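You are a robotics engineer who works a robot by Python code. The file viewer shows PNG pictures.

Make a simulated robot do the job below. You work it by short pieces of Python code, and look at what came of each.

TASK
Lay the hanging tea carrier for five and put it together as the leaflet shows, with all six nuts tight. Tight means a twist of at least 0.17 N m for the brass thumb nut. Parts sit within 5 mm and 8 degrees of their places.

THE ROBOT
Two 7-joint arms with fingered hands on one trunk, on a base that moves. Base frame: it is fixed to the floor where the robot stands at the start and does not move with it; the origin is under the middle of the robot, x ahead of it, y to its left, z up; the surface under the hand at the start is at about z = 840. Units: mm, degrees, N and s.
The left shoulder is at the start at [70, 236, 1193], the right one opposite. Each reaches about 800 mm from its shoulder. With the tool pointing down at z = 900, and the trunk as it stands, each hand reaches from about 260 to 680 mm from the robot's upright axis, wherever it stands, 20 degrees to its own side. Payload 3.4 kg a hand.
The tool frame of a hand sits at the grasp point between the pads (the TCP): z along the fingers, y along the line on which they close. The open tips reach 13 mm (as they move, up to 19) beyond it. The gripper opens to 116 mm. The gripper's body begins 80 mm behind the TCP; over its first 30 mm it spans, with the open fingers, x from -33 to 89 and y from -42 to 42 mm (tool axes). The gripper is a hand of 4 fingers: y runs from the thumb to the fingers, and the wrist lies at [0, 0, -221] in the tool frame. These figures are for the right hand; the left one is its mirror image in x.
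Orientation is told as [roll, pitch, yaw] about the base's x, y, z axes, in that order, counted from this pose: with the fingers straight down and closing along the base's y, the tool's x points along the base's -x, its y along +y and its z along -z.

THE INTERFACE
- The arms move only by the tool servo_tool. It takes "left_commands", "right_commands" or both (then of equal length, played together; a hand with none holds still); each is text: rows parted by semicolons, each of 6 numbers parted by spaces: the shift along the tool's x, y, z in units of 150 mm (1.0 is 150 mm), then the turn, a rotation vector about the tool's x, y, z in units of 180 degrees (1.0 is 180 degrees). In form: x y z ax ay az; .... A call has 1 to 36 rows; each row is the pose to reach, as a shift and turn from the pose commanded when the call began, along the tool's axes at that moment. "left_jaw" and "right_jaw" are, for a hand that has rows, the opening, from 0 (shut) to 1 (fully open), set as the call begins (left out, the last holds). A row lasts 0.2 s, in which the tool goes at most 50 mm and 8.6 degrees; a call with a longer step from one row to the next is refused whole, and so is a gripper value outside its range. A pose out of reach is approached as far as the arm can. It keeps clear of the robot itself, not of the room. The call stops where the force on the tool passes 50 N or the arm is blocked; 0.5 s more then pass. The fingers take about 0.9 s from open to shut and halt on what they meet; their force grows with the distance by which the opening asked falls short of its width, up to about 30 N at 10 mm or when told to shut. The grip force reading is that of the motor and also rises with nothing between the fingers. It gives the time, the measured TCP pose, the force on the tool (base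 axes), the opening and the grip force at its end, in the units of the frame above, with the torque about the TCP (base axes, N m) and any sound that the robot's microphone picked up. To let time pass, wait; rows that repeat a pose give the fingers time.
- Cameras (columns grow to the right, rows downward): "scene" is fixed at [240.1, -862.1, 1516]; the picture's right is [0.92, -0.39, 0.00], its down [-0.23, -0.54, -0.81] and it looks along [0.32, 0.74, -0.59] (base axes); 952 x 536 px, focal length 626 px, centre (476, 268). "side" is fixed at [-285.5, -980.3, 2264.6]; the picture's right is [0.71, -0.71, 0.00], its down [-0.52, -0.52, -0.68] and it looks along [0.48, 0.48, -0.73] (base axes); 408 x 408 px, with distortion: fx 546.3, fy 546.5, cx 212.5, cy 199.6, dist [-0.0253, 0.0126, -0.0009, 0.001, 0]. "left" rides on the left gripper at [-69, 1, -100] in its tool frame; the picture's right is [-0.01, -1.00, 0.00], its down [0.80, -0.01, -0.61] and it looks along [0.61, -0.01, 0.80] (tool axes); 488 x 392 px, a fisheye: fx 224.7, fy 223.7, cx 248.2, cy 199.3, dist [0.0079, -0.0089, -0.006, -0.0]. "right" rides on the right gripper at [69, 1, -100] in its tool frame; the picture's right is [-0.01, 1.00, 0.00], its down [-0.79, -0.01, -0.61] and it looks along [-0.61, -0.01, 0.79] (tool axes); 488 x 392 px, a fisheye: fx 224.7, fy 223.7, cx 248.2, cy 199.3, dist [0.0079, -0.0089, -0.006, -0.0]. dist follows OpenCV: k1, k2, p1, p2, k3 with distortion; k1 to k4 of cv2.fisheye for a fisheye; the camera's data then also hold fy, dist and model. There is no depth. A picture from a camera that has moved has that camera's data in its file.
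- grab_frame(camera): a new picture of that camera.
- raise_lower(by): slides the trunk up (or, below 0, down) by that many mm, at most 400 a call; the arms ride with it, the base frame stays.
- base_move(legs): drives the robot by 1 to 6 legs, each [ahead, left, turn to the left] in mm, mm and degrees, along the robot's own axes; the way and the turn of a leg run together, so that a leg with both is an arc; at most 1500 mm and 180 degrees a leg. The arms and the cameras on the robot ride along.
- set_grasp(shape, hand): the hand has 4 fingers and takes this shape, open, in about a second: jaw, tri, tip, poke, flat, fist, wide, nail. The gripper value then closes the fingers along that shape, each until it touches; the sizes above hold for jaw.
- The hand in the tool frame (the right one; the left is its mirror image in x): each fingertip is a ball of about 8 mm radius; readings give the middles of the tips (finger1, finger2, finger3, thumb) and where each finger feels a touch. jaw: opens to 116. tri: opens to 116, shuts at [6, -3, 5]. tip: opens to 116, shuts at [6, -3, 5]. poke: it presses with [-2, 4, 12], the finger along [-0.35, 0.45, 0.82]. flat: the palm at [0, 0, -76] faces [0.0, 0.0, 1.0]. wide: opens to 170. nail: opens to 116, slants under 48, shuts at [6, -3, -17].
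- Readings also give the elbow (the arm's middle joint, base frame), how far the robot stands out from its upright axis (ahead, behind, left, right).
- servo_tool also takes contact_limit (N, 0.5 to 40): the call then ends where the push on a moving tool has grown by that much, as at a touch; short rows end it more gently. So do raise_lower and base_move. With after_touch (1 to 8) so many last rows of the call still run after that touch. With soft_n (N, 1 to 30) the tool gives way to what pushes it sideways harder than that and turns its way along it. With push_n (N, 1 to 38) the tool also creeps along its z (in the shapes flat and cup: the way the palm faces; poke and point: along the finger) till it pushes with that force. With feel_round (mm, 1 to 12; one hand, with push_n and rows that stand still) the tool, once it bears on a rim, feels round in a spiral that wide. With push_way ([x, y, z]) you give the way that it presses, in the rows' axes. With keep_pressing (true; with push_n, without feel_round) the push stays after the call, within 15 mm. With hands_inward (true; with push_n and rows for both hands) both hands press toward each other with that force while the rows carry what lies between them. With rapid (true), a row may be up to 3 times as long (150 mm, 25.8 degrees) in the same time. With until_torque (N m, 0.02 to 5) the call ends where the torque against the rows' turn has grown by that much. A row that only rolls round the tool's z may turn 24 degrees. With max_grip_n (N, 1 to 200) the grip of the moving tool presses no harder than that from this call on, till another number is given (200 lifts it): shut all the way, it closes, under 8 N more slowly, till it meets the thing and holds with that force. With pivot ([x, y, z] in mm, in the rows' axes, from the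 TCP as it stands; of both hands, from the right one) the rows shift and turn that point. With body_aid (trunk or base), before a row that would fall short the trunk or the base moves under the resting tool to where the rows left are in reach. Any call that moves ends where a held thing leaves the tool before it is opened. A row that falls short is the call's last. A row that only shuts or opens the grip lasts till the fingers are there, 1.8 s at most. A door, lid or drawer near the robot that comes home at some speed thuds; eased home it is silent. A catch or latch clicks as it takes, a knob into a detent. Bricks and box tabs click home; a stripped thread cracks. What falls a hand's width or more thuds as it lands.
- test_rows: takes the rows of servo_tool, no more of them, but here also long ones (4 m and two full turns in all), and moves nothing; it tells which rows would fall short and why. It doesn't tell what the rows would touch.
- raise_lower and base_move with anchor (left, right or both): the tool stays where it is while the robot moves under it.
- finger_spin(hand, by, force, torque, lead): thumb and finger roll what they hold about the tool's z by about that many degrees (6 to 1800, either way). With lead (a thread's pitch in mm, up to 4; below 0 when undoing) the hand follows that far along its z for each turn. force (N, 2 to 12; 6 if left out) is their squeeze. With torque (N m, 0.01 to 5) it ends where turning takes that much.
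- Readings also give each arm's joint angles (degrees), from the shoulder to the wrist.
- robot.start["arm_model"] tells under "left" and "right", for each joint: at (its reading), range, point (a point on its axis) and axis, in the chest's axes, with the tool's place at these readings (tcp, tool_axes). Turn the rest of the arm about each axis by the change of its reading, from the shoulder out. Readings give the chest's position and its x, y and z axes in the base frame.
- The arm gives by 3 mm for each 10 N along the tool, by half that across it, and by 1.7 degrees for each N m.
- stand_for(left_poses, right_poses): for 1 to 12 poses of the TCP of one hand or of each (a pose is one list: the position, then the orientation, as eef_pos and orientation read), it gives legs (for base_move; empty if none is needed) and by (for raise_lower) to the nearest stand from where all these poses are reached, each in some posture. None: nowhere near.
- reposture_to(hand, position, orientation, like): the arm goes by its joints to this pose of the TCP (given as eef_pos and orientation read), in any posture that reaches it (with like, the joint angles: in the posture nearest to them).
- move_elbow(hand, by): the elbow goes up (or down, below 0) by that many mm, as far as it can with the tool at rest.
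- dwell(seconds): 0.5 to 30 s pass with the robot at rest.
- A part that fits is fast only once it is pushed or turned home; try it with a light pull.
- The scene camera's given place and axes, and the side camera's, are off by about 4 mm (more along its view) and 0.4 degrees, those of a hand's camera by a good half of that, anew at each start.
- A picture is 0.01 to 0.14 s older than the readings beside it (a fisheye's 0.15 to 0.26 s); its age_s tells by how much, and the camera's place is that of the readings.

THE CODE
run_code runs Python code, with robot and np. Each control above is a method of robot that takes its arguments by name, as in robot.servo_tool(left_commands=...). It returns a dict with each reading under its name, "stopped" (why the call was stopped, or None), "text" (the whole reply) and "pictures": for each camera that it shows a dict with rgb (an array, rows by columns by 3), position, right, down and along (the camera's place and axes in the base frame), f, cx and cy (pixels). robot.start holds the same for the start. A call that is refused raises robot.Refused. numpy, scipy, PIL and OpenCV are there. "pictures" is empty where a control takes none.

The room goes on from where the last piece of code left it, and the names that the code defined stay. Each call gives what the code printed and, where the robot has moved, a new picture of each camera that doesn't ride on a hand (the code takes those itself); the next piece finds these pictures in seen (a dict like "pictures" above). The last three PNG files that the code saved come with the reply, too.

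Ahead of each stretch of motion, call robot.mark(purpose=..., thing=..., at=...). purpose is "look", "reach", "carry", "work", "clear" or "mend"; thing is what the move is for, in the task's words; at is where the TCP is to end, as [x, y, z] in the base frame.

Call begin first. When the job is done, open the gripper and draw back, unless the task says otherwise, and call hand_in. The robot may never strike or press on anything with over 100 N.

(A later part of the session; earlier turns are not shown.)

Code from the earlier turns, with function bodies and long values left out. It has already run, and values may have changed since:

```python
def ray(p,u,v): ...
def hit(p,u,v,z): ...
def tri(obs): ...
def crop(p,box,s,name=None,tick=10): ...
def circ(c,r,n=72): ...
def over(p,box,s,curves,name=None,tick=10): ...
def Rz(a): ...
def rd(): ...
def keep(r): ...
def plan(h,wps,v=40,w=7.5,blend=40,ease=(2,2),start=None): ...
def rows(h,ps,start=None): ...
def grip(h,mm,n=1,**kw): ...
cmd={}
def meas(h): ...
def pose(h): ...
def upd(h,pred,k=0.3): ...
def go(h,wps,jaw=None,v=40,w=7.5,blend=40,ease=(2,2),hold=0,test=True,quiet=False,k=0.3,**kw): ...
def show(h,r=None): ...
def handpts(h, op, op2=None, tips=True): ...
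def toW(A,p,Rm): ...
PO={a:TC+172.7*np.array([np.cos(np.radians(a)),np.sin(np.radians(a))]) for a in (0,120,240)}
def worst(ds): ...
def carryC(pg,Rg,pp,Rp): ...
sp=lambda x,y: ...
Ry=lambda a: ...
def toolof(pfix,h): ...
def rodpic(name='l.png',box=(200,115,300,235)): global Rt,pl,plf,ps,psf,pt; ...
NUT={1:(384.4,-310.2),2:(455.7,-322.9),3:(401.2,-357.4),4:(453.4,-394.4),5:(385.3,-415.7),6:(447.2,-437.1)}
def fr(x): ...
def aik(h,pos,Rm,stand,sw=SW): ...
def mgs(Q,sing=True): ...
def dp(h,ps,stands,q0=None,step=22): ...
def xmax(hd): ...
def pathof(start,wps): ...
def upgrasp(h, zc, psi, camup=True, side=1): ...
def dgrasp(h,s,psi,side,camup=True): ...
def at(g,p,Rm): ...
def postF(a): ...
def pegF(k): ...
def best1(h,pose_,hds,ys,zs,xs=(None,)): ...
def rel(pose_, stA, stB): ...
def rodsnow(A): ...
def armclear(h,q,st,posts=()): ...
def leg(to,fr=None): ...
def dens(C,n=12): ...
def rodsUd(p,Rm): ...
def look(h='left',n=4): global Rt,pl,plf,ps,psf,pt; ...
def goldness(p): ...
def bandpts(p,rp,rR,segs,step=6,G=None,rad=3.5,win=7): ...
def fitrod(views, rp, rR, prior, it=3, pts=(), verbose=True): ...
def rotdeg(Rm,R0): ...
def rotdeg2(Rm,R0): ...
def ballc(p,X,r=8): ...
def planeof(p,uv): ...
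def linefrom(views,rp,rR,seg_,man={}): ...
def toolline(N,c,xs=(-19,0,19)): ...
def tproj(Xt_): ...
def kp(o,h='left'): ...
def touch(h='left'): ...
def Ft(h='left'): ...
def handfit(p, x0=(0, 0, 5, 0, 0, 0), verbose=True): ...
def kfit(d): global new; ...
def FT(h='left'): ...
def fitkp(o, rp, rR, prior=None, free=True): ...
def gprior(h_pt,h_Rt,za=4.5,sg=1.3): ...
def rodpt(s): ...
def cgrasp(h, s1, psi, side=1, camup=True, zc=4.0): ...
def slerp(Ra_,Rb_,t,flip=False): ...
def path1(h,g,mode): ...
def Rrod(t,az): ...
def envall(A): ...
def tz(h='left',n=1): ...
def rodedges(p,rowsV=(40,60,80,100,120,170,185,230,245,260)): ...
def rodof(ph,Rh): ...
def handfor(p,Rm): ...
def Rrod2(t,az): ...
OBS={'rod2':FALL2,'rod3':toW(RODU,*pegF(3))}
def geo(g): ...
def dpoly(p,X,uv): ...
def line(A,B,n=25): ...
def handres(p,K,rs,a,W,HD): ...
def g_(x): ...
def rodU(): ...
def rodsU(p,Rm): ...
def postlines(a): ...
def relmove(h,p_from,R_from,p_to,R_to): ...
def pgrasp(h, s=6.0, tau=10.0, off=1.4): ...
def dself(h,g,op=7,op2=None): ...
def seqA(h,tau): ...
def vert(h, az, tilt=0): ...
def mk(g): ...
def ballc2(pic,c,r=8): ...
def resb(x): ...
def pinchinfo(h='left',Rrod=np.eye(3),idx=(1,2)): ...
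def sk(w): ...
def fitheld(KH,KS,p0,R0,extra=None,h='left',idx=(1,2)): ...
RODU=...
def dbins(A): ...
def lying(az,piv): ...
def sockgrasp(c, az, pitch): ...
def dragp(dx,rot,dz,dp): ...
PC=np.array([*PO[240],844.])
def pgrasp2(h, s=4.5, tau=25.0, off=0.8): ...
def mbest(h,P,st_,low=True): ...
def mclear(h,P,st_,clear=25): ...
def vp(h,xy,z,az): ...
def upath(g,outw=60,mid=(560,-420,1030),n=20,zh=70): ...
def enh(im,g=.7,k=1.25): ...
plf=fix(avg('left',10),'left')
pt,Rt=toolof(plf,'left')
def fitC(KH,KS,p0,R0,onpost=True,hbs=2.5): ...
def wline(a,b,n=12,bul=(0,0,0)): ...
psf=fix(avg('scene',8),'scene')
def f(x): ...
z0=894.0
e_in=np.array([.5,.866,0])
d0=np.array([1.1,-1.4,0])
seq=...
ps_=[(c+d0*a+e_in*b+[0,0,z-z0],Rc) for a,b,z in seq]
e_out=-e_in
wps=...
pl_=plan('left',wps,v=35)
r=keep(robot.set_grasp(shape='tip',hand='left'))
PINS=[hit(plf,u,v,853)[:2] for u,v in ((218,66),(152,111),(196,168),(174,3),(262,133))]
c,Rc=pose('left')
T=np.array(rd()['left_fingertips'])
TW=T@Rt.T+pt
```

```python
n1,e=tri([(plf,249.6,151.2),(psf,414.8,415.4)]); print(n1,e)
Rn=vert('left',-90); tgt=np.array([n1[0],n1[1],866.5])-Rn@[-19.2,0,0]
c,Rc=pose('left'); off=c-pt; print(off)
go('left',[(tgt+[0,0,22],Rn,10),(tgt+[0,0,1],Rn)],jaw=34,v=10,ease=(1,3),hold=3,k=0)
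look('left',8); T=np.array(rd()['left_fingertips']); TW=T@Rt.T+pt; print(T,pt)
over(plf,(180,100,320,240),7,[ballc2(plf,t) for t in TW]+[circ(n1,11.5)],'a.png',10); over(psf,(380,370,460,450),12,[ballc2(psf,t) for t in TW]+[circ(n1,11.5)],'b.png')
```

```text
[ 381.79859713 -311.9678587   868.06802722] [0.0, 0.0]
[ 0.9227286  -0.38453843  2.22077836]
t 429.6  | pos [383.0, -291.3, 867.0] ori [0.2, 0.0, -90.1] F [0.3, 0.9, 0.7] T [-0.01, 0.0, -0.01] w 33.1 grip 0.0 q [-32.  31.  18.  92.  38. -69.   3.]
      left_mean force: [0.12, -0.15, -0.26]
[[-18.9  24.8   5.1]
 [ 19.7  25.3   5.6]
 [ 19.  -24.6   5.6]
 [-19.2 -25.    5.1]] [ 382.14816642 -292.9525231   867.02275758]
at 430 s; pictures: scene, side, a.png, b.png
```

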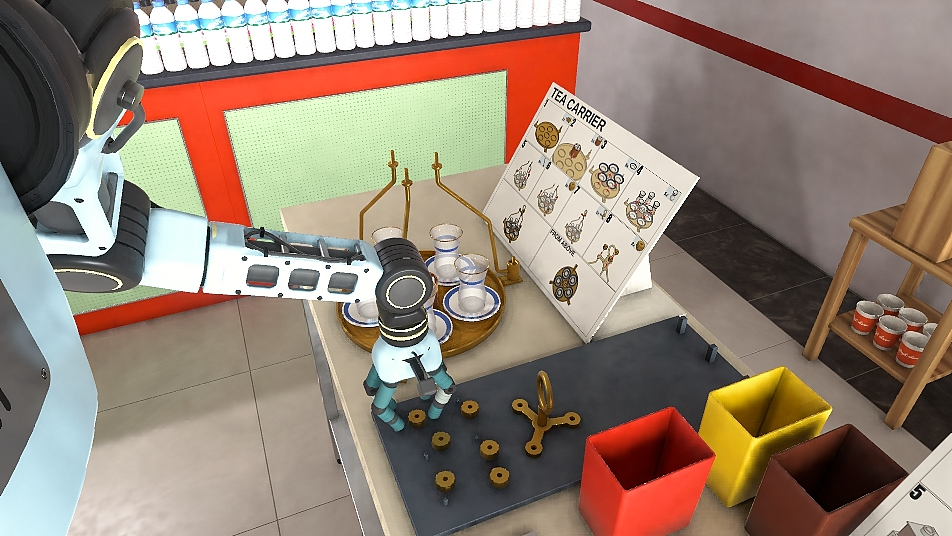

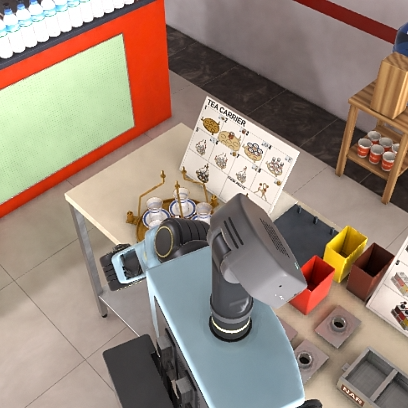

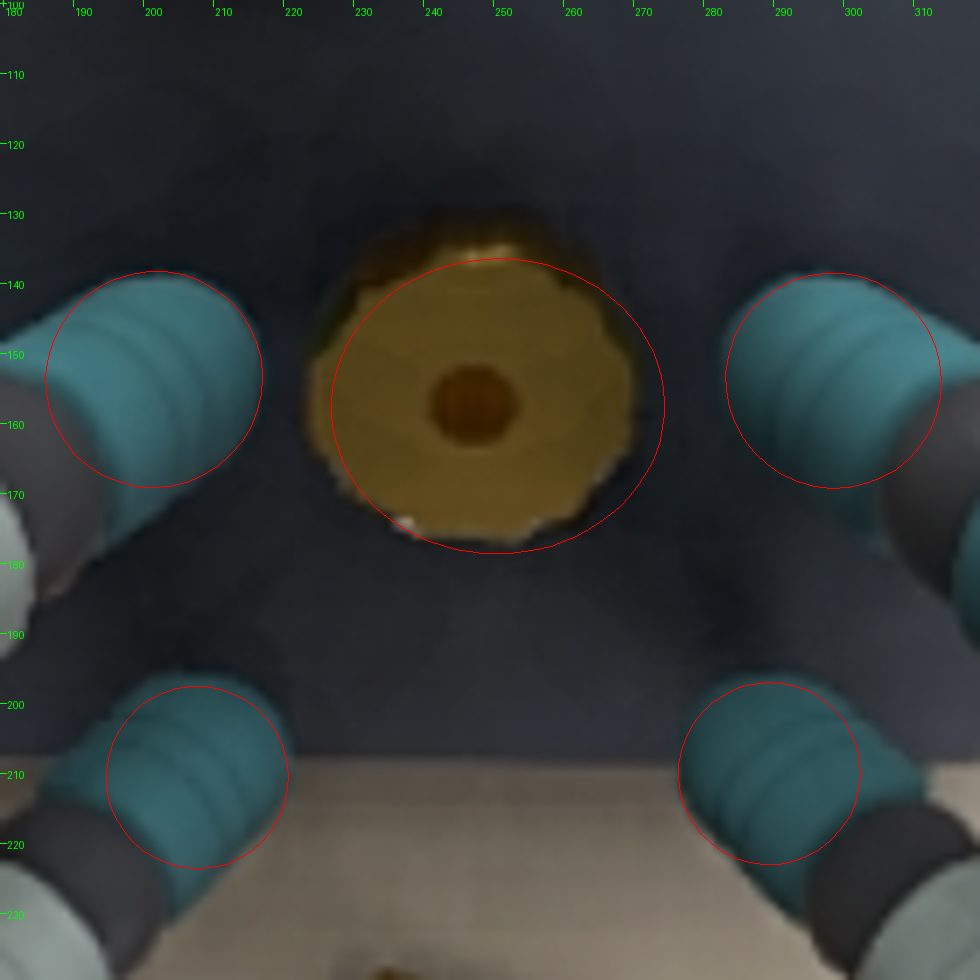

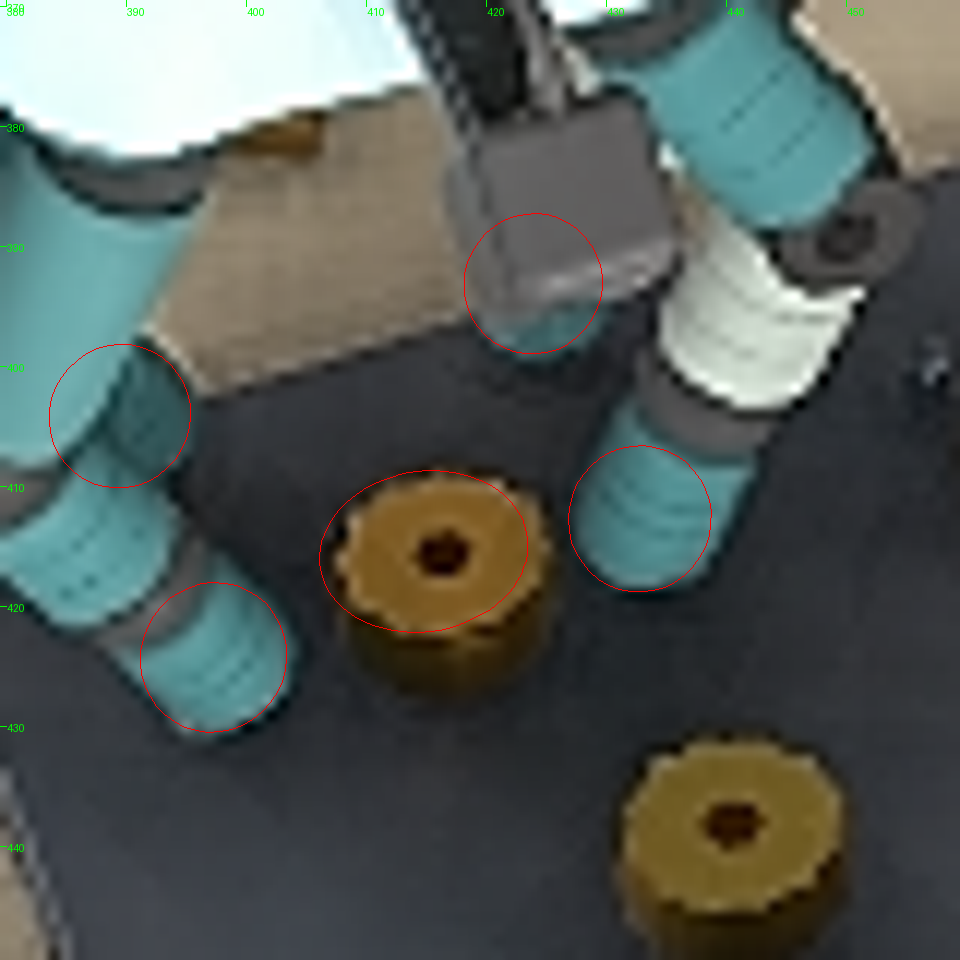

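```python
c,Rc=pose('left'); go('left',[(c+[1.3,0,0],Rc)],v=4,ease=(0,0),k=0,quiet=True)
robot.mark(purpose='work',thing='first thumb nut: try rolling it between the fingertips',at=[float(v) for v in c])
try:
    r=keep(robot.finger_spin(hand='left',by=40,force=5)); cmd.clear(); print('\n'.join(l for l in r['text'].split('\n') if not l.startswith('right')))
except robot.Refused as e: print('REFUSED',e)
look('left',8)
crop(plf,(180,100,320,240),7,'a.png',10); crop(psf,(380,370,460,450),12,'b.png')
```

```text
time: 436.6
left_eef_pos: [384.6, -293.7, 866.6]
left_orientation: [0.1, 0.3, -129.9]
left_ft_force: [1.9, -1.8, 1.1]
left_mean force: [0.71, -1.33, 0.32]
left_wrist_torque: [-0.01, -0.02, 0.05]
left_grip_width: 21.7
left_finger_force: 0.1
left_shape: tip
left_fingertips: [[-18.7, 20.9, 5.0], [19.8, 19.2, 4.2], [18.9, -19.8, 4.7], [-19.4, -18.7, 4.6]]
left_touch: [[-17.8, 13.7, 4.6], -, -, -]
left_joint angles: [-35.2, 41.1, 10.9, 91.7, 45.2, -63.3, -28.5]
left_elbow: [122.2, -260.2, 1245.2]
trunk travel left (down, up): [-931.0, 9.0]
robot x, y, heading: [5.2, -668.9, -19.1]
stands out: [432.0, 263.0, 524.0, 505.0]
chest position: [6.9, -666.5, 1424.5]
chest axes: [[0.9443, -0.3291, -0.0013], [0.3291, 0.9443, -0.0001], [0.0013, -0.0003, 1.0]]
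stops so far: 1
fingers rolled: 40.0
strokes: 1
at 437 s; pictures: scene, side, a.png, b.png
```

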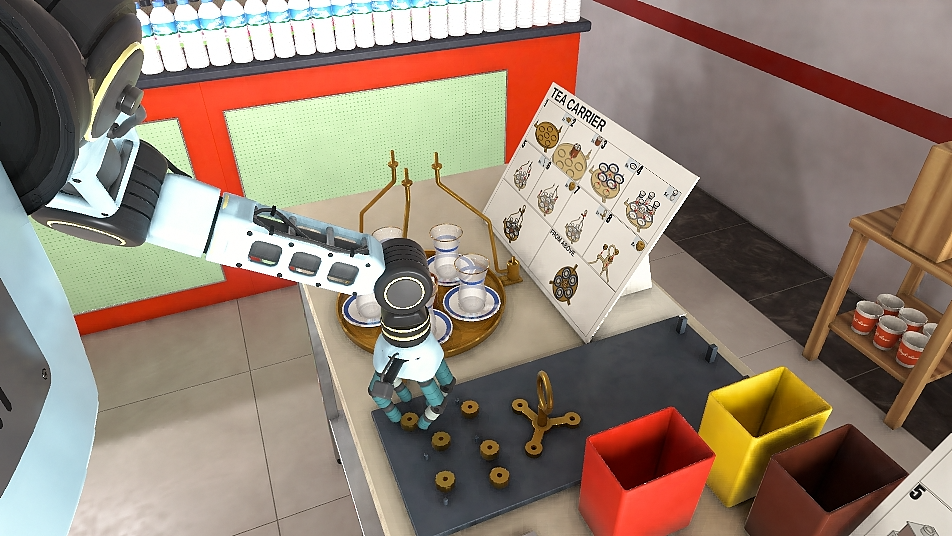

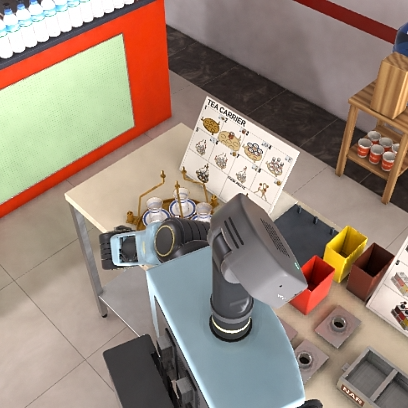

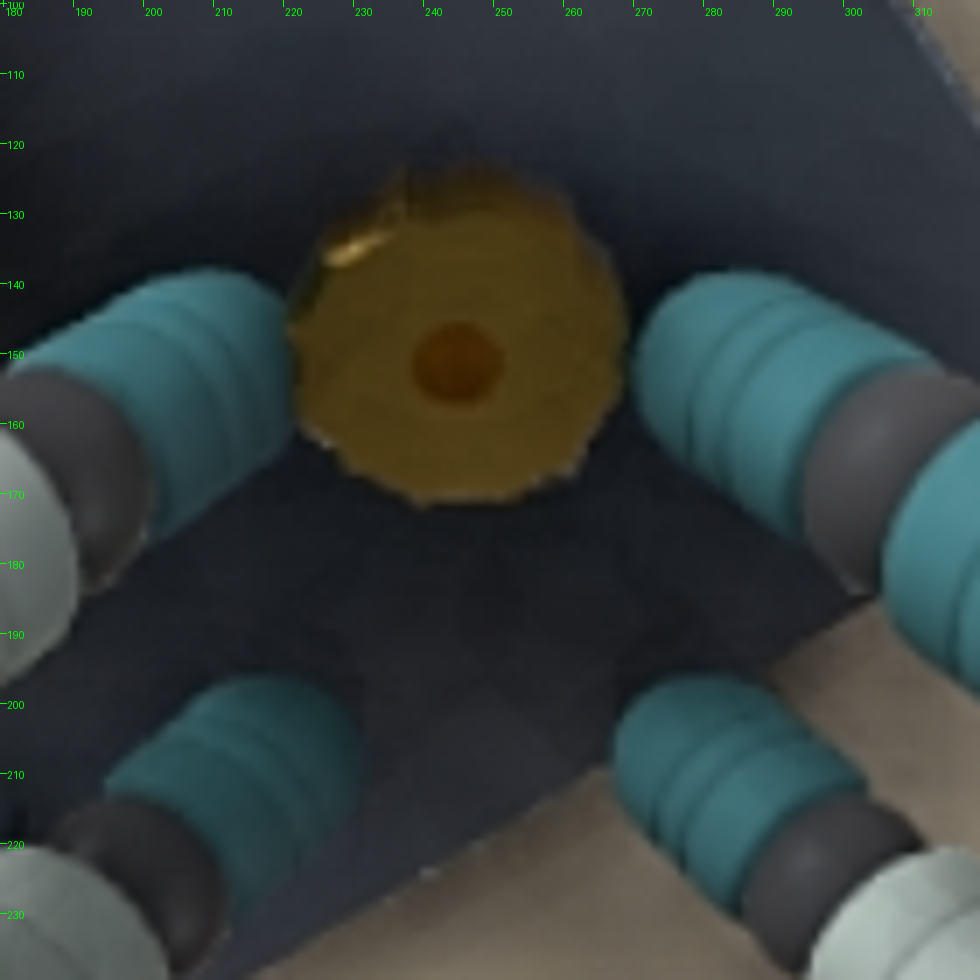

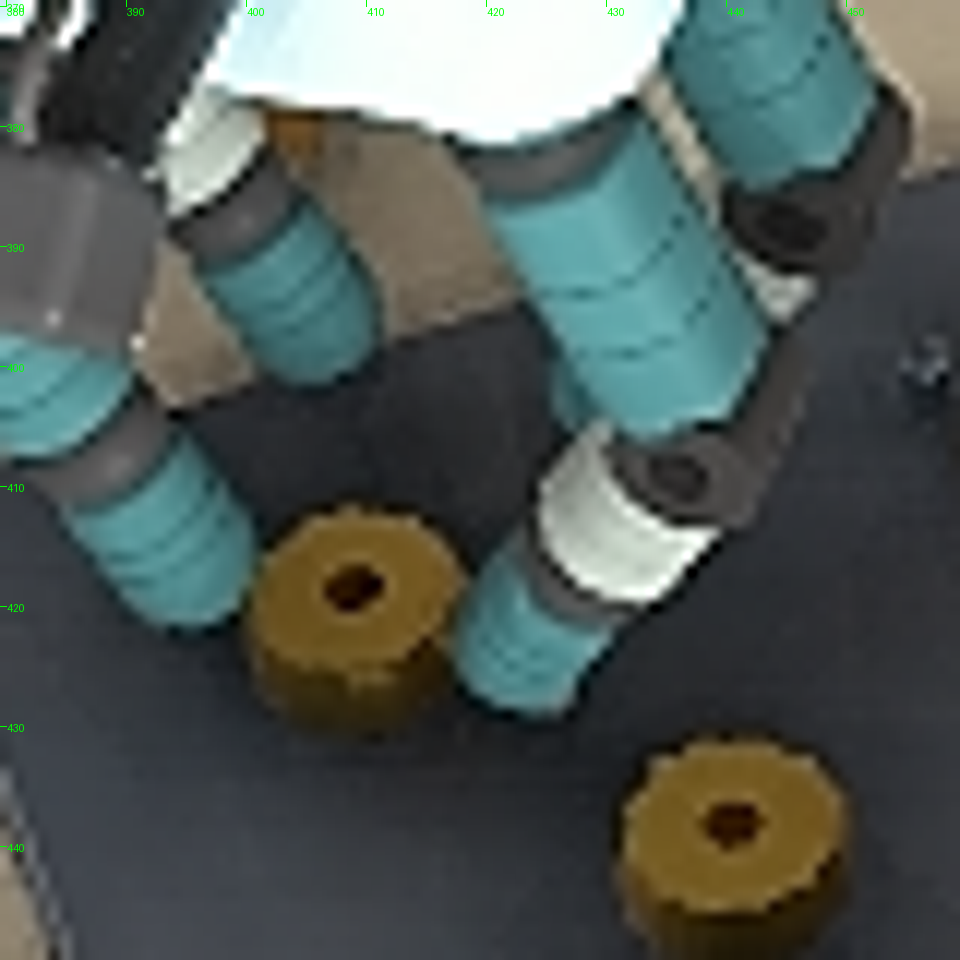

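```python
n1,e=tri([(plf,244.8,151.2),(psf,408.8,418.4)]); print(n1,e)
ZT=868.   # nut top on the mat
def npose(xy,ztop,az,tilt=0.,dep=6.,px=19.2):
    # non-camera pair (px=+19.2) on a nut whose top is at ztop; ball centres dep below the top
    Rm=vert('left',az,tilt); return np.array([xy[0],xy[1],ztop-dep])-Rm@[px,0,4.6],Rm
def clr(P,op=30,op2=None,keys=None):
    A=toW(handpts('left',op if op2 is None else op2,op),*P); d=envall(A); return d
for a in (240,120,0):
    for tilt in (0,5,8):
        o=[]
        for da in (-70,-60,-50,-40,-20,0,20,40,50,60,70):
            ds=[clr(npose(PO[a],z,a+da,tilt)) for z in (891,903)]; w=worst(ds); o.append((da,min(w['rod1'],w['rod2'],w['rod3']),min(w['leaf'],w['glass'])))
        print(a,tilt,o)
```

```text
[ 374.19937367 -308.31955057  861.71593693] [0.1, 0.1]
240 0 [(-70, 0, 16), (-60, 5, 24), (-50, 9, 33), (-40, 9, 41), (-20, 9, 55), (0, 9, 54), (20, 9, 39), (40, 9, 22), (50, 9, 14), (60, 5, 8), (70, 0, 4)]
240 5 [(-70, -5, 14), (-60, -2, 21), (-50, 5, 30), (-40, 9, 37), (-20, 6, 48), (0, 6, 48), (20, 6, 35), (40, 9, 19), (50, 5, 12), (60, -2, 6), (70, -5, 3)]
240 8 [(-70, -8, 12), (-60, -6, 20), (-50, 0, 27), (-40, 5, 34), (-20, 3, 44), (0, 2, 44), (20, 3, 32), (40, 5, 18), (50, 0, 10), (60, -6, 5), (70, -8, 2)]
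120 0 [(-70, -1, 4), (-60, 4, 8), (-50, 8, 14), (-40, 9, 22), (-20, 9, 39), (0, 9, 54), (20, 9, 55), (40, 9, 41), (50, 8, 33), (60, 4, 24), (70, -1, 16)]
120 5 [(-70, -5, 3), (-60, -2, 6), (-50, 5, 12), (-40, 9, 19), (-20, 6, 35), (0, 6, 48), (20, 6, 48), (40, 9, 37), (50, 5, 30), (60, -2, 21), (70, -5, 14)]
120 8 [(-70, -8, 2), (-60, -6, 5), (-50, 0, 10), (-40, 5, 18), (-20, 3, 32), (0, 2, 44), (20, 3, 44), (40, 5, 34), (50, 0, 27), (60, -6, 20), (70, -8, 12)]
0 0 [(-70, -1, 5), (-60, 4, 3), (-50, 8, 2), (-40, 9, 4), (-20, 9, 4), (0, 9, 2), (20, 9, 4), (40, 9, 4), (50, 8, 2), (60, 4, 3), (70, -1, 5)]
0 5 [(-70, -5, 7), (-60, -2, 6), (-50, 5, 6), (-40, 9, 5), (-20, 6, 6), (0, 6, 11), (20, 6, 6), (40, 9, 5), (50, 5, 6), (60, -2, 6), (70, -5, 7)]
0 8 [(-70, -8, 9), (-60, -6, 7), (-50, 0, 8), (-40, 5, 7), (-20, 3, 7), (0, 2, 12), (20, 3, 7), (40, 5, 7), (50, 0, 8), (60, -6, 7), (70, -8, 9)]
at 437 s; pictures: none, as the robot has not moved
```

```python
print(hit(psf,408.8,418.4,866),hit(plf,244.8,151.2,866),pt,meas('left')[0])
n1=hit(plf,244.8,151.2,866); c,Rc=pose('left')
Pn=npose(n1,867,-130); print(Pn[0])
robot.mark(purpose='reach',thing='first thumb nut',at=[float(v) for v in Pn[0]])
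go('left',[(c+[0,0,0.01],Rc,0),(c+[0,0,19],Rc,8),(Pn[0]+[0,0,19],Pn[1],8),(Pn[0]+[0,0,1],Pn[1])],jaw=34,v=12,ease=(3,3),hold=3,k=0)
look('left',8); T=np.array(rd()['left_fingertips']); TW=T@Rt.T+pt; print(T,pt)
over(plf,(180,120,320,260),7,[ballc2(plf,t) for t in TW]+[circ(n1,11.3)],'a.png',10); over(psf,(360,370,450,460),11,[ballc2(psf,t) for t in TW]+[circ(n1,11.3)],'b.png')
```

```text
[ 373.28056964 -311.95740417  866.        ] [ 372.9312628  -309.82685398  866.        ] [ 385.05780231 -291.32762897  867.16748363] [ 384.6 -293.7  866.6]
[ 360.58974069 -324.53490729  865.6       ]
t 439.3  | pos [360.3, -323.4, 865.7] ori [0.1, 0.3, -129.9] F [0.1, -0.5, 0.3] T [0.03, 0.0, 0.0] w 33.0 grip 0.1 q [-39.  40.   9.  99.  41. -63. -22.]
      left_mean force: [0.14, -0.22, -0.26]
[[-18.9  24.8   5.1]
 [ 18.2  26.    4. ]
 [ 19.1 -25.    4.9]
 [-19.3 -24.9   5.4]] [ 359.48270927 -323.148972    866.86948258]
at 439 s; pictures: scene, side, a.png, b.png
```

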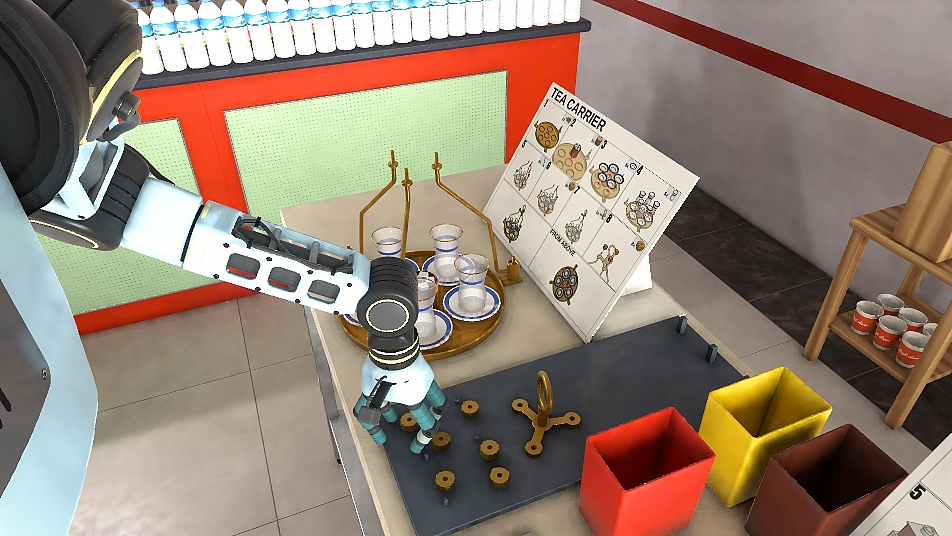

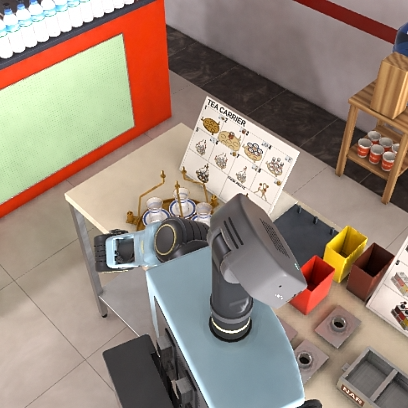

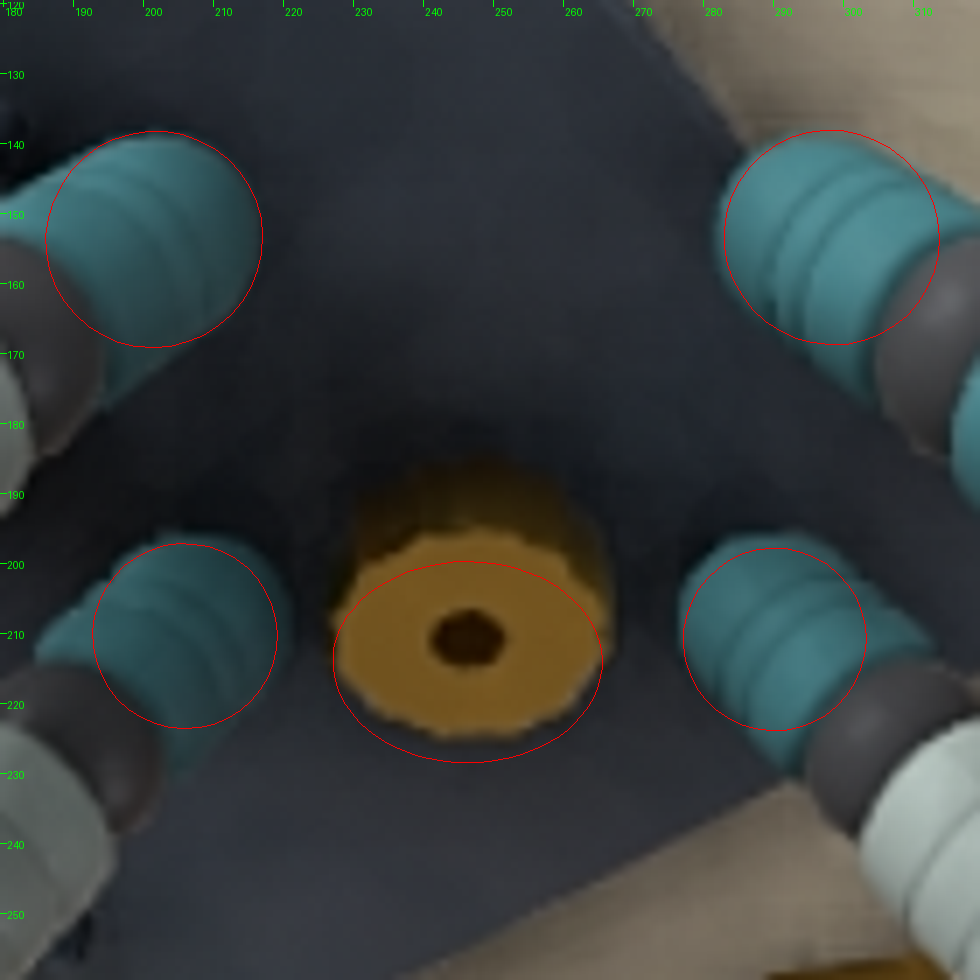

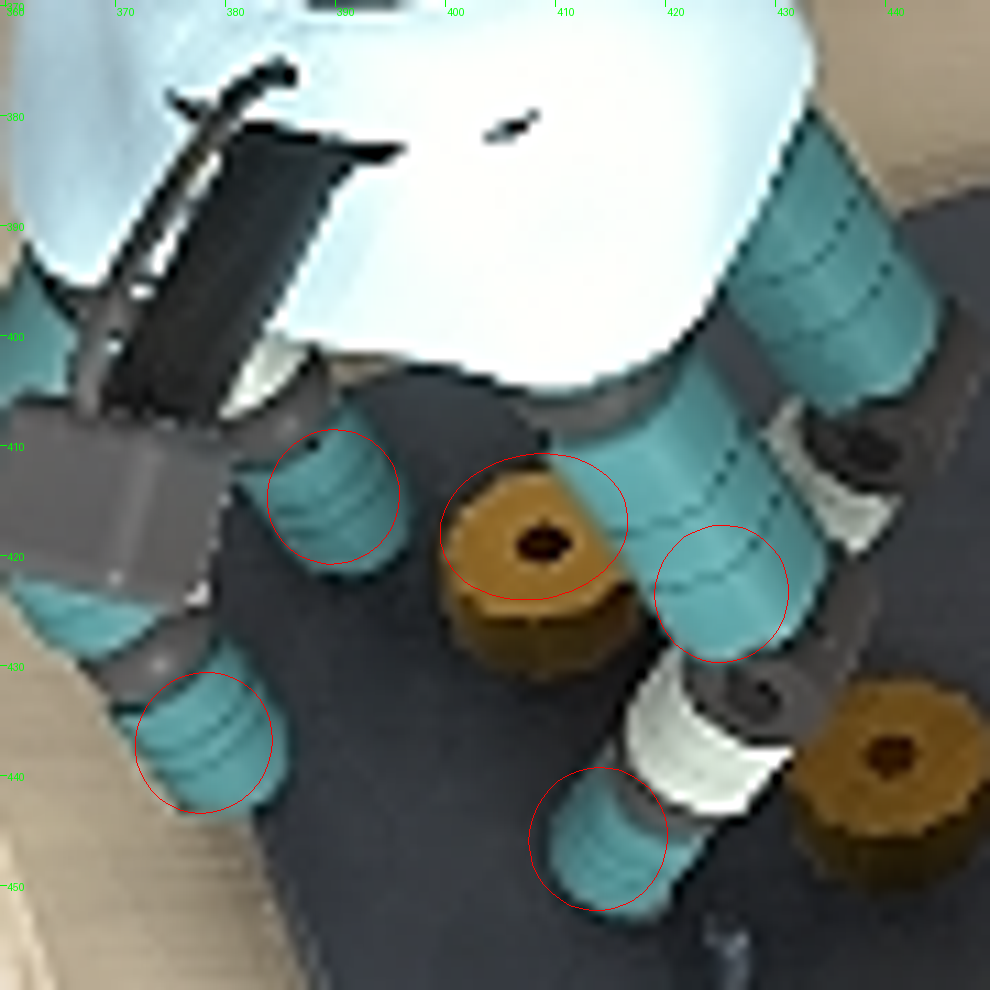

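```python
c,Rc=pose('left')
go('left',[(c+[0,0,-1.5]+Rc@[0,1.0,0],Rc)],v=4,ease=(0,0),k=0,quiet=True)
grip('left',10,1,max_grip_n=8); touch()
robot.mark(purpose='carry',thing='first thumb nut to the stud of the near right post',at=[float(v) for v in npose(PO[240],900,280)[0]])
c,Rc=pose('left'); go('left',[(c+[0,0,22],Rc)],v=8,ease=(1,1),hold=2,k=0); touch()
look('left',8); T=np.array(rd()['left_fingertips']); TW=T@Rt.T+pt
crop(plf,(180,120,320,260),7,'a.png',10); crop(psf,(360,360,450,450),11,'b.png')
```

```text
t 445.0  | pos [360.4, -324.8, 864.9] ori [0.0, 0.3, -129.9] F [0.8, 0.0, -0.8] T [-0.02, -0.01, -0.05] w 18.7 grip 7.6 q [-39.  40.   9.  98.  41. -63. -22.]
      left_mean force: [0.04, -0.4, -0.4] / left_touch: [-, [19.1, 11.6, 3.8], [18.1, -11.1, 3.8], -]
tips [[-18.9, 7.4, 1.3], [18.7, 17.8, 3.9], [19.6, -17.5, 3.8], [-19.2, -9.7, 1.9]] 
 touch-tip dz [None, np.float64(-0.1), np.float64(0.0), None] touch z [None, 3.8, 3.8, None]
t 447.1  | pos [360.6, -324.5, 887.9] ori [0.1, 0.3, -129.9] F [0.0, 0.3, -0.9] T [0.01, -0.03, -0.01] w 18.7 grip 8.2 q [-42.  41.  12. 103.  42. -65. -21.]
      left_mean force: [0.33, -0.59, -0.08] / left_touch: [-, [19.2, 11.3, 4.6], [17.7, -10.1, 3.9], -]
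tips [[-18.9, 7.4, 1.3], [18.7, 17.8, 3.9], [19.6, -17.5, 3.8], [-19.2, -9.7, 1.9]] 
 touch-tip dz [None, np.float64(0.7), np.float64(0.1), None] touch z [None, 4.6, 3.9, None]
at 458 s; pictures: scene, side, a.png, b.png
```

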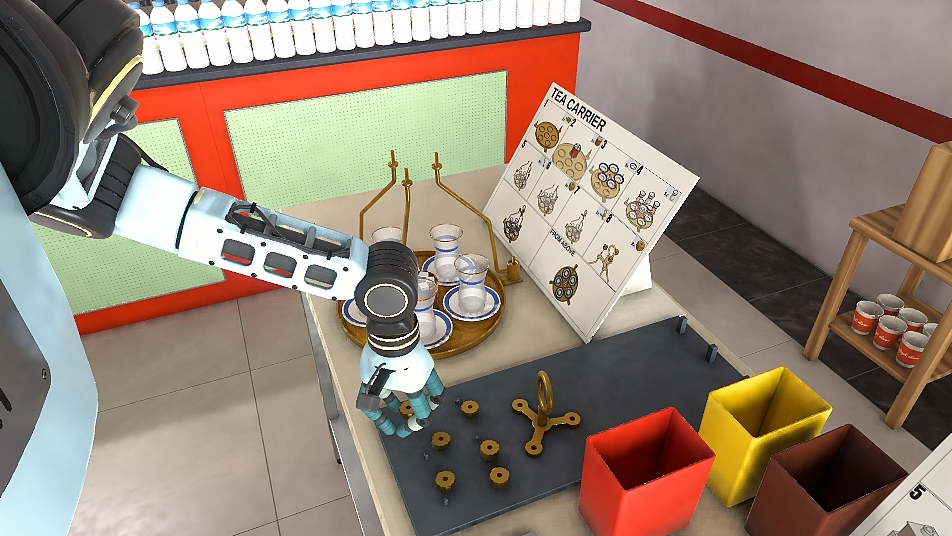

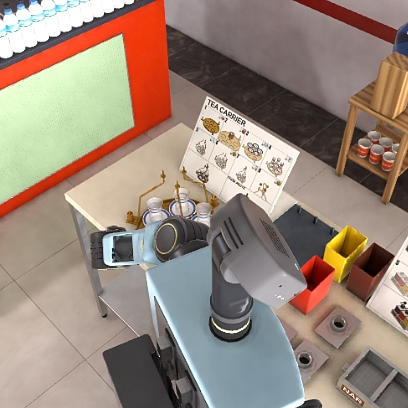

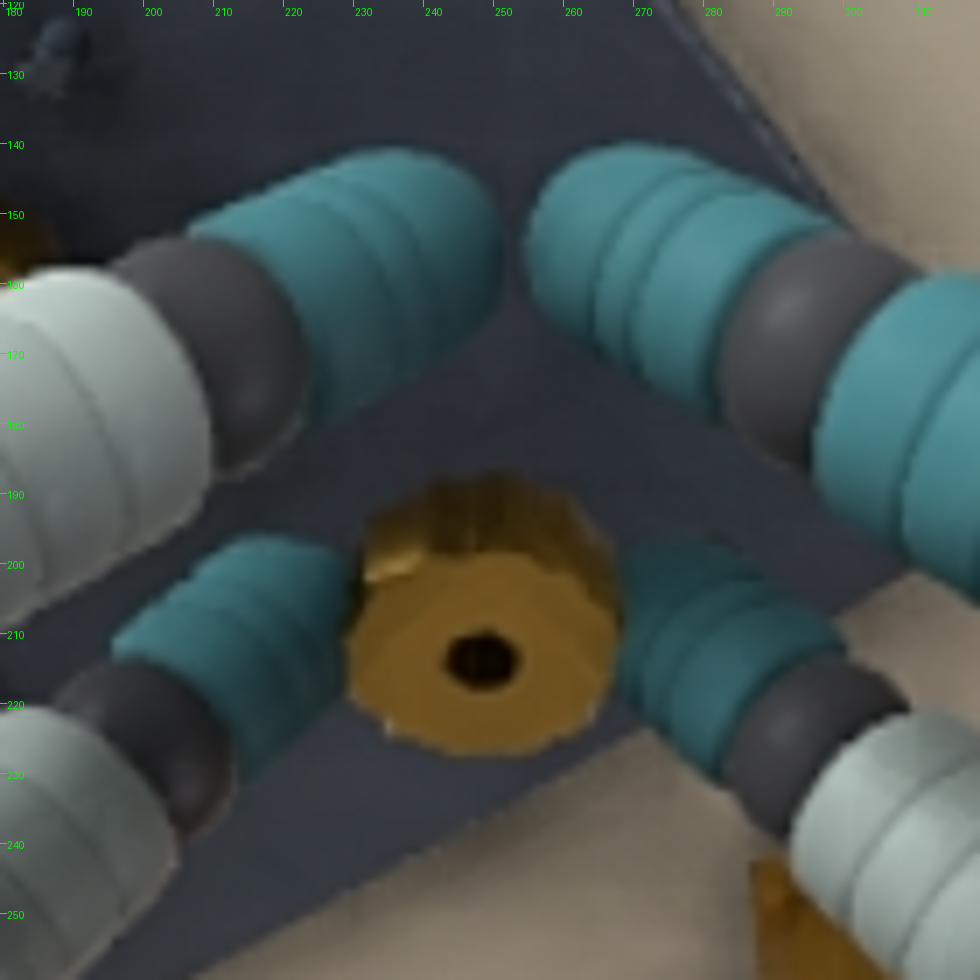

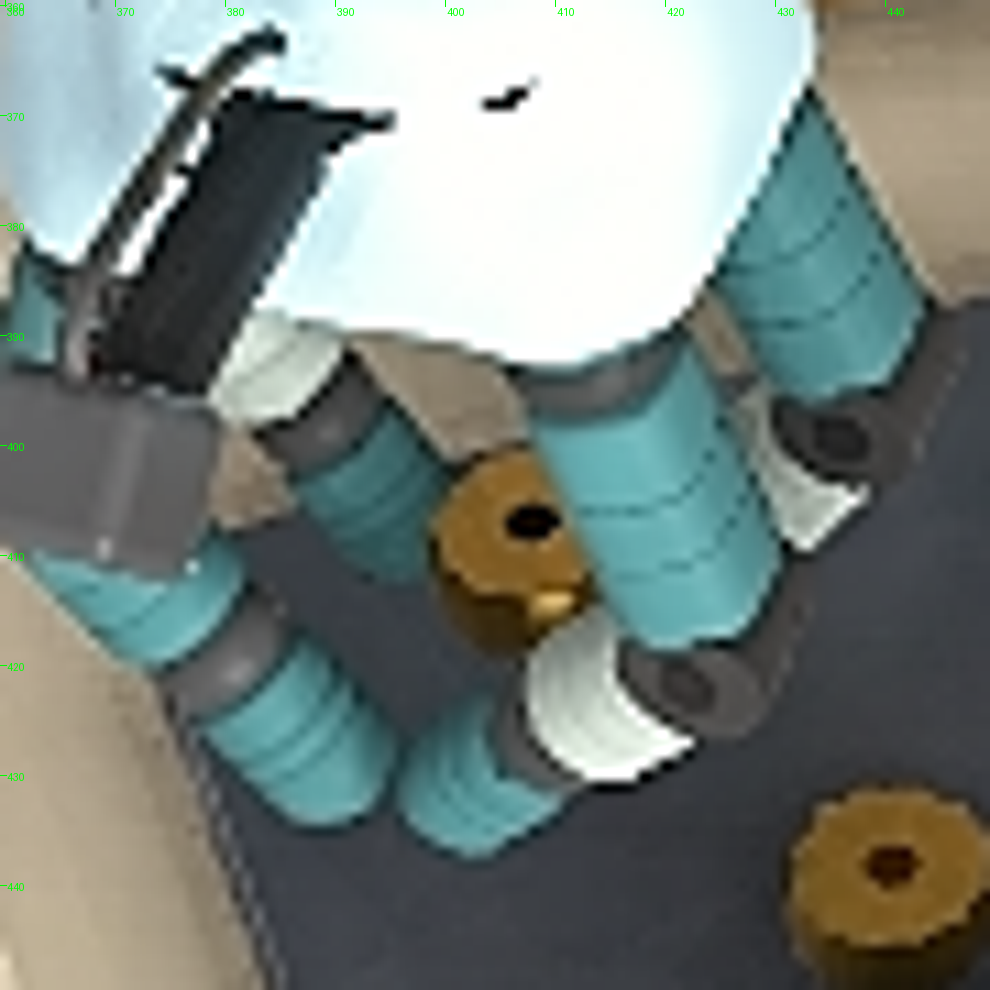

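```python
def intool(pic_u,pic_v,zt):
    o,d=ray(plf,pic_u,pic_v); o=Rt.T@(o-pt); d=Rt.T@d; return o+d*(zt-o[2])/d[2]
nt=intool(248.3,213.7,1.0); print(nt)
def nhand(xy,zbot,az,tilt=0): 
    Rm=vert('left',az,tilt); return np.array([xy[0],xy[1],zbot+12])-Rm@nt,Rm
Hh=nhand(PO[240],898.5,275); c,Rc=pose('left')
wps=[(c+[4,15,28],slerp(Rc,Hh[1],.15),25),(Hh[0]+[-3,-22,8],slerp(Rc,Hh[1],.9),15),Hh]
pl_=plan('left',wps,v=25); print(worst([envall(toW(handpts('left',5,20),*b)) for b in pl_]))
go('left',wps,v=25,ease=(2,3),hold=3,k=0); touch()
look('left',3); T=np.array(rd()['left_fingertips']); TW=T@Rt.T+pt; print(pt+Rt@nt)
over(plf,(200,140,300,240),10,postlines(240)[2:]+[circ((*PO[240],875.5),10.5),circ(pt+Rt@nt,11.5)],'a.png',10); over(psf,(365,310,435,390),13,postlines(240)[2:]+[circ(pt+Rt@nt,11.5),circ(pt+Rt@nt-[0,0,12],11.5)],'b.png')
```

```text
[17.9893718   0.54696991  1.        ]
{'leaf': 255, 'glass': 27, 'bins': 181, 'table': 37, 'spider': 94, 'rod3': 156, 'rod1': 159, 'rod2': 16}
t 463.0  | pos [392.0, -220.9, 912.1] ori [-0.1, -0.1, -84.9] F [-0.3, 0.2, -1.2] T [0.01, 0.0, -0.03] w 18.7 grip 7.8 q [-37.  38.  29.  90.  49. -73.   1.]
      left_mean force: [0.02, 0.15, -0.01] / left_touch: [-, [19.2, 12.0, 4.0], [17.9, -10.8, 4.0], -]
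tips [[-18.9, 7.4, 1.3], [18.7, 17.8, 3.9], [19.6, -17.5, 3.8], [-19.2, -9.7, 1.9]] 
 touch-tip dz [None, np.float64(0.1), np.float64(0.2), None] touch z [None, 4.0, 4.0, None]
[ 390.1104432  -204.09023092  911.87948336]
at 467 s; pictures: scene, side, a.png, b.png
```

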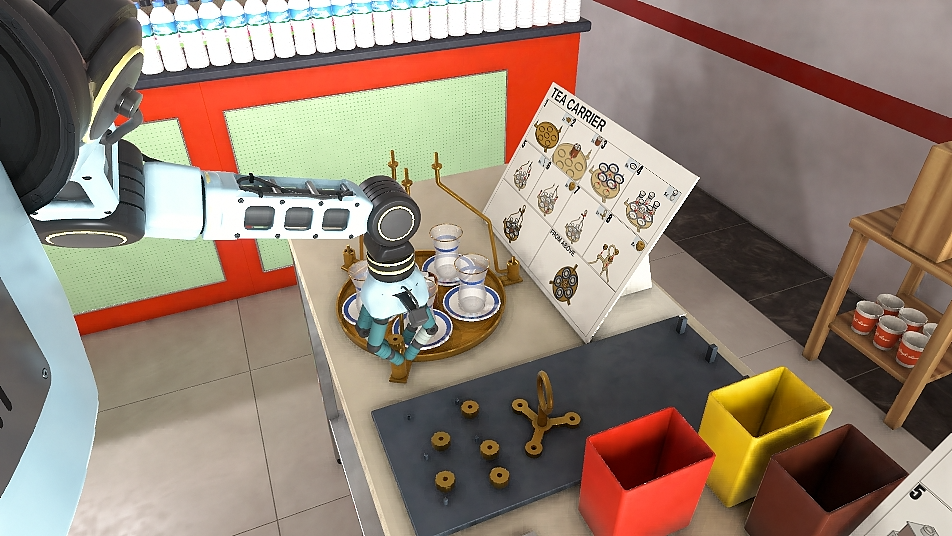

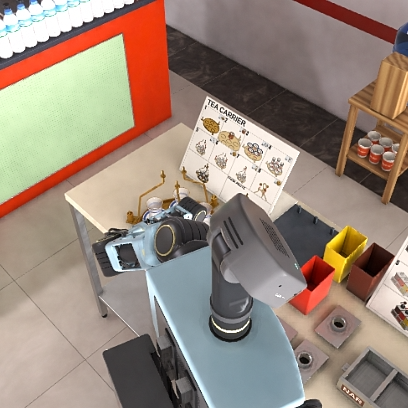

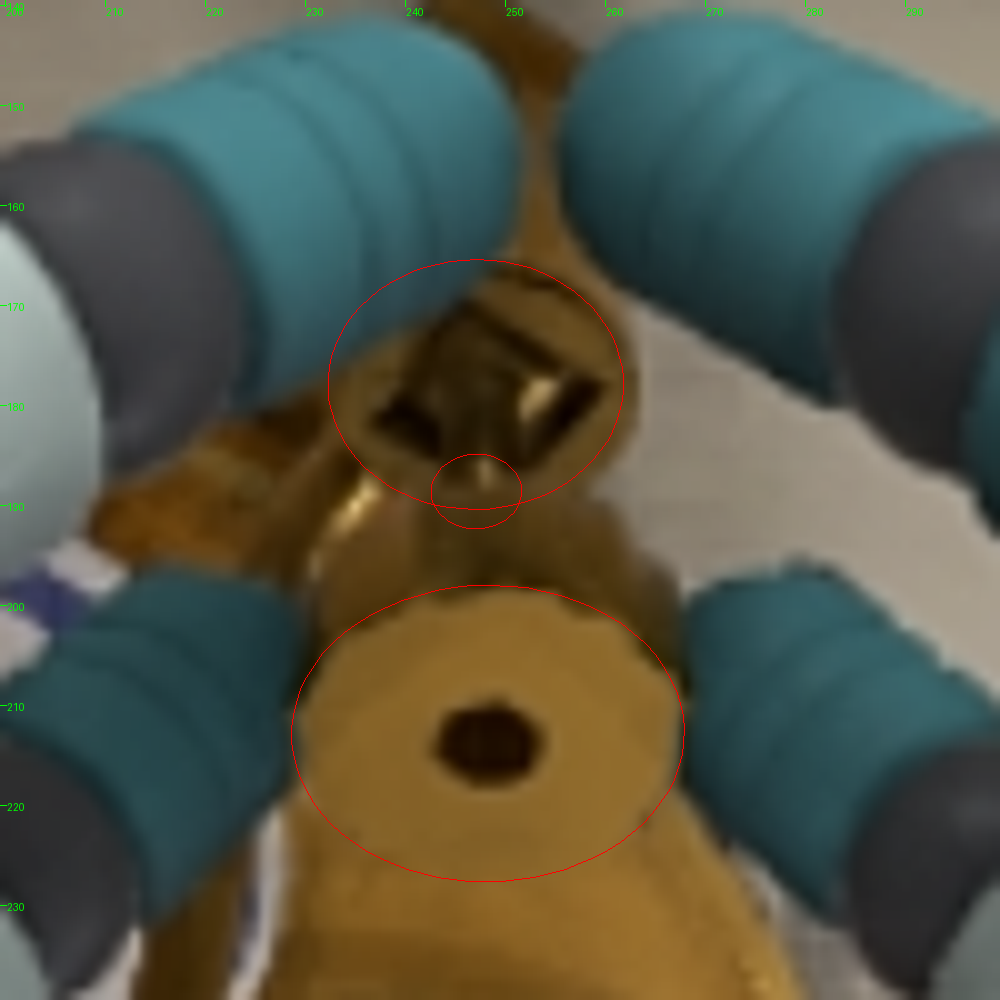

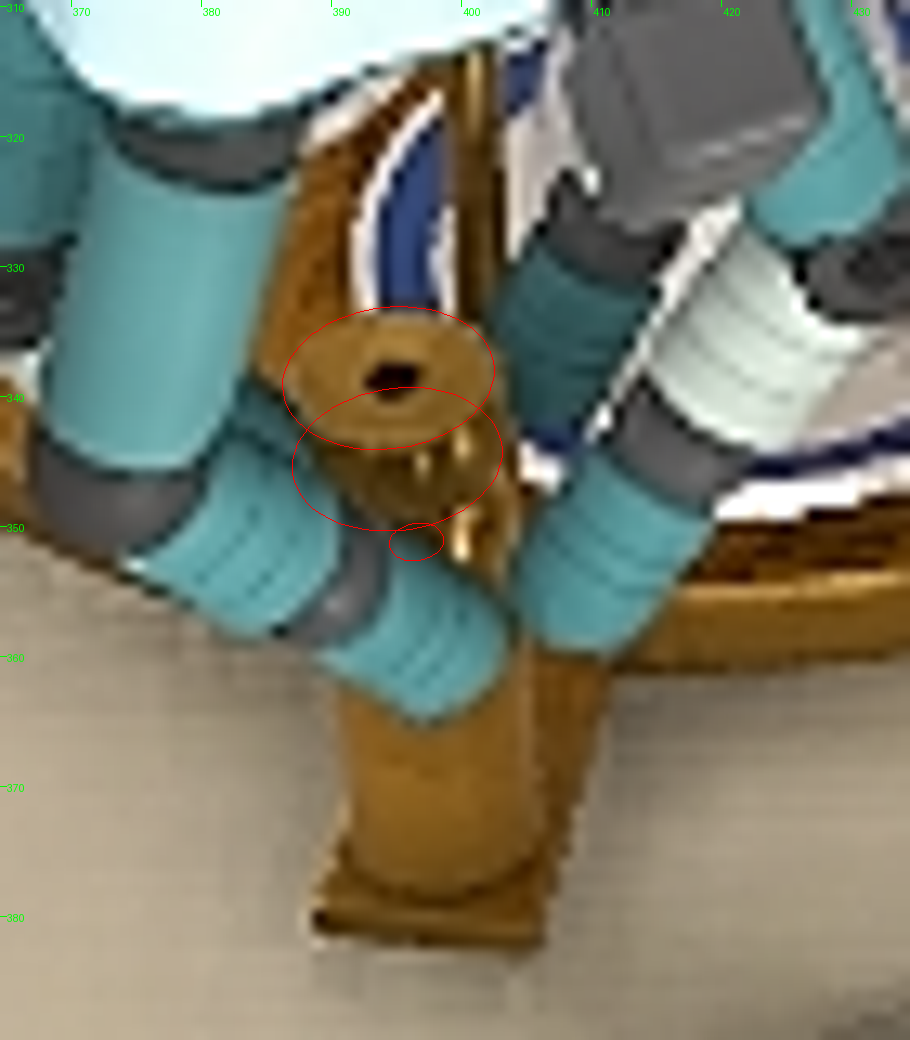

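```python
c,Rc=pose('left')
ps_=[(c+[0.1*a,-1.0*a,z],Rc) for a,z in ((.6,-2),(1,-5),(1,-8),(1,-9.5),(1,-10.5),(1,-11.5),(1,-12.5),(1,-13.5),(1,-14.5),(1,-15.5),(1,-16.5),(1,-17.5))]
r=keep(robot.servo_tool(left_commands=rows('left',ps_),contact_limit=2)); upd('left',None if r['stopped'] else ps_[-1],0); show('left'); touch()
r=keep(robot.dwell(seconds=0.5)); show('left')
look('left',2); print(pt+Rt@nt)
over(plf,(200,140,300,240),10,[circ((*PO[240],875.5),10.5),circ(pt+Rt@nt,11.5)],'a.png',10); over(psf,(365,310,435,390),13,[circ(pt+Rt@nt,11.5),circ((*PO[240],900.5),3)],'b.png')
```

```text
t 471.9 STOP:stopped in row 11 (left hand): the force on the tool changed by as much as was asked; the commanded pose now lies on the row's line, as far along as the tool got | pos [391.7, -225.2, 897.3] ori [-0.1, -0.2, -84.9] F [0.0, -1.6, 0.0] T [-0.01, 0.0, 0.01] w 18.5 grip 7.9 q [-35.  37.  26.  87.  48. -71.   0.]
      left_touch: [-, [19.3, 11.3, 4.3], [18.2, -11.2, 3.8], -]
tips [[-18.9, 7.4, 1.3], [18.7, 17.8, 3.9], [19.6, -17.5, 3.8], [-19.2, -9.7, 1.9]] 
 touch-tip dz [None, np.float64(0.4), np.float64(0.0), None] touch z [None, 4.3, 3.8, None]
t 472.8  | pos [392.0, -225.3, 897.4] ori [-0.1, -0.1, -84.9] F [-1.4, -0.6, -1.5] T [-0.06, 0.0, 0.0] w 18.5 grip 8.0 q [-35.  37.  26.  87.  48. -71.   0.]
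      left_mean force: [-0.46, -1.32, -1.55] / left_touch: [-, [18.6, 11.6, 3.9], [18.0, -11.5, 3.7], -]
[ 390.42498601 -205.11839177  895.67768044]
at 476 s; pictures: scene, side, a.png, b.png
```

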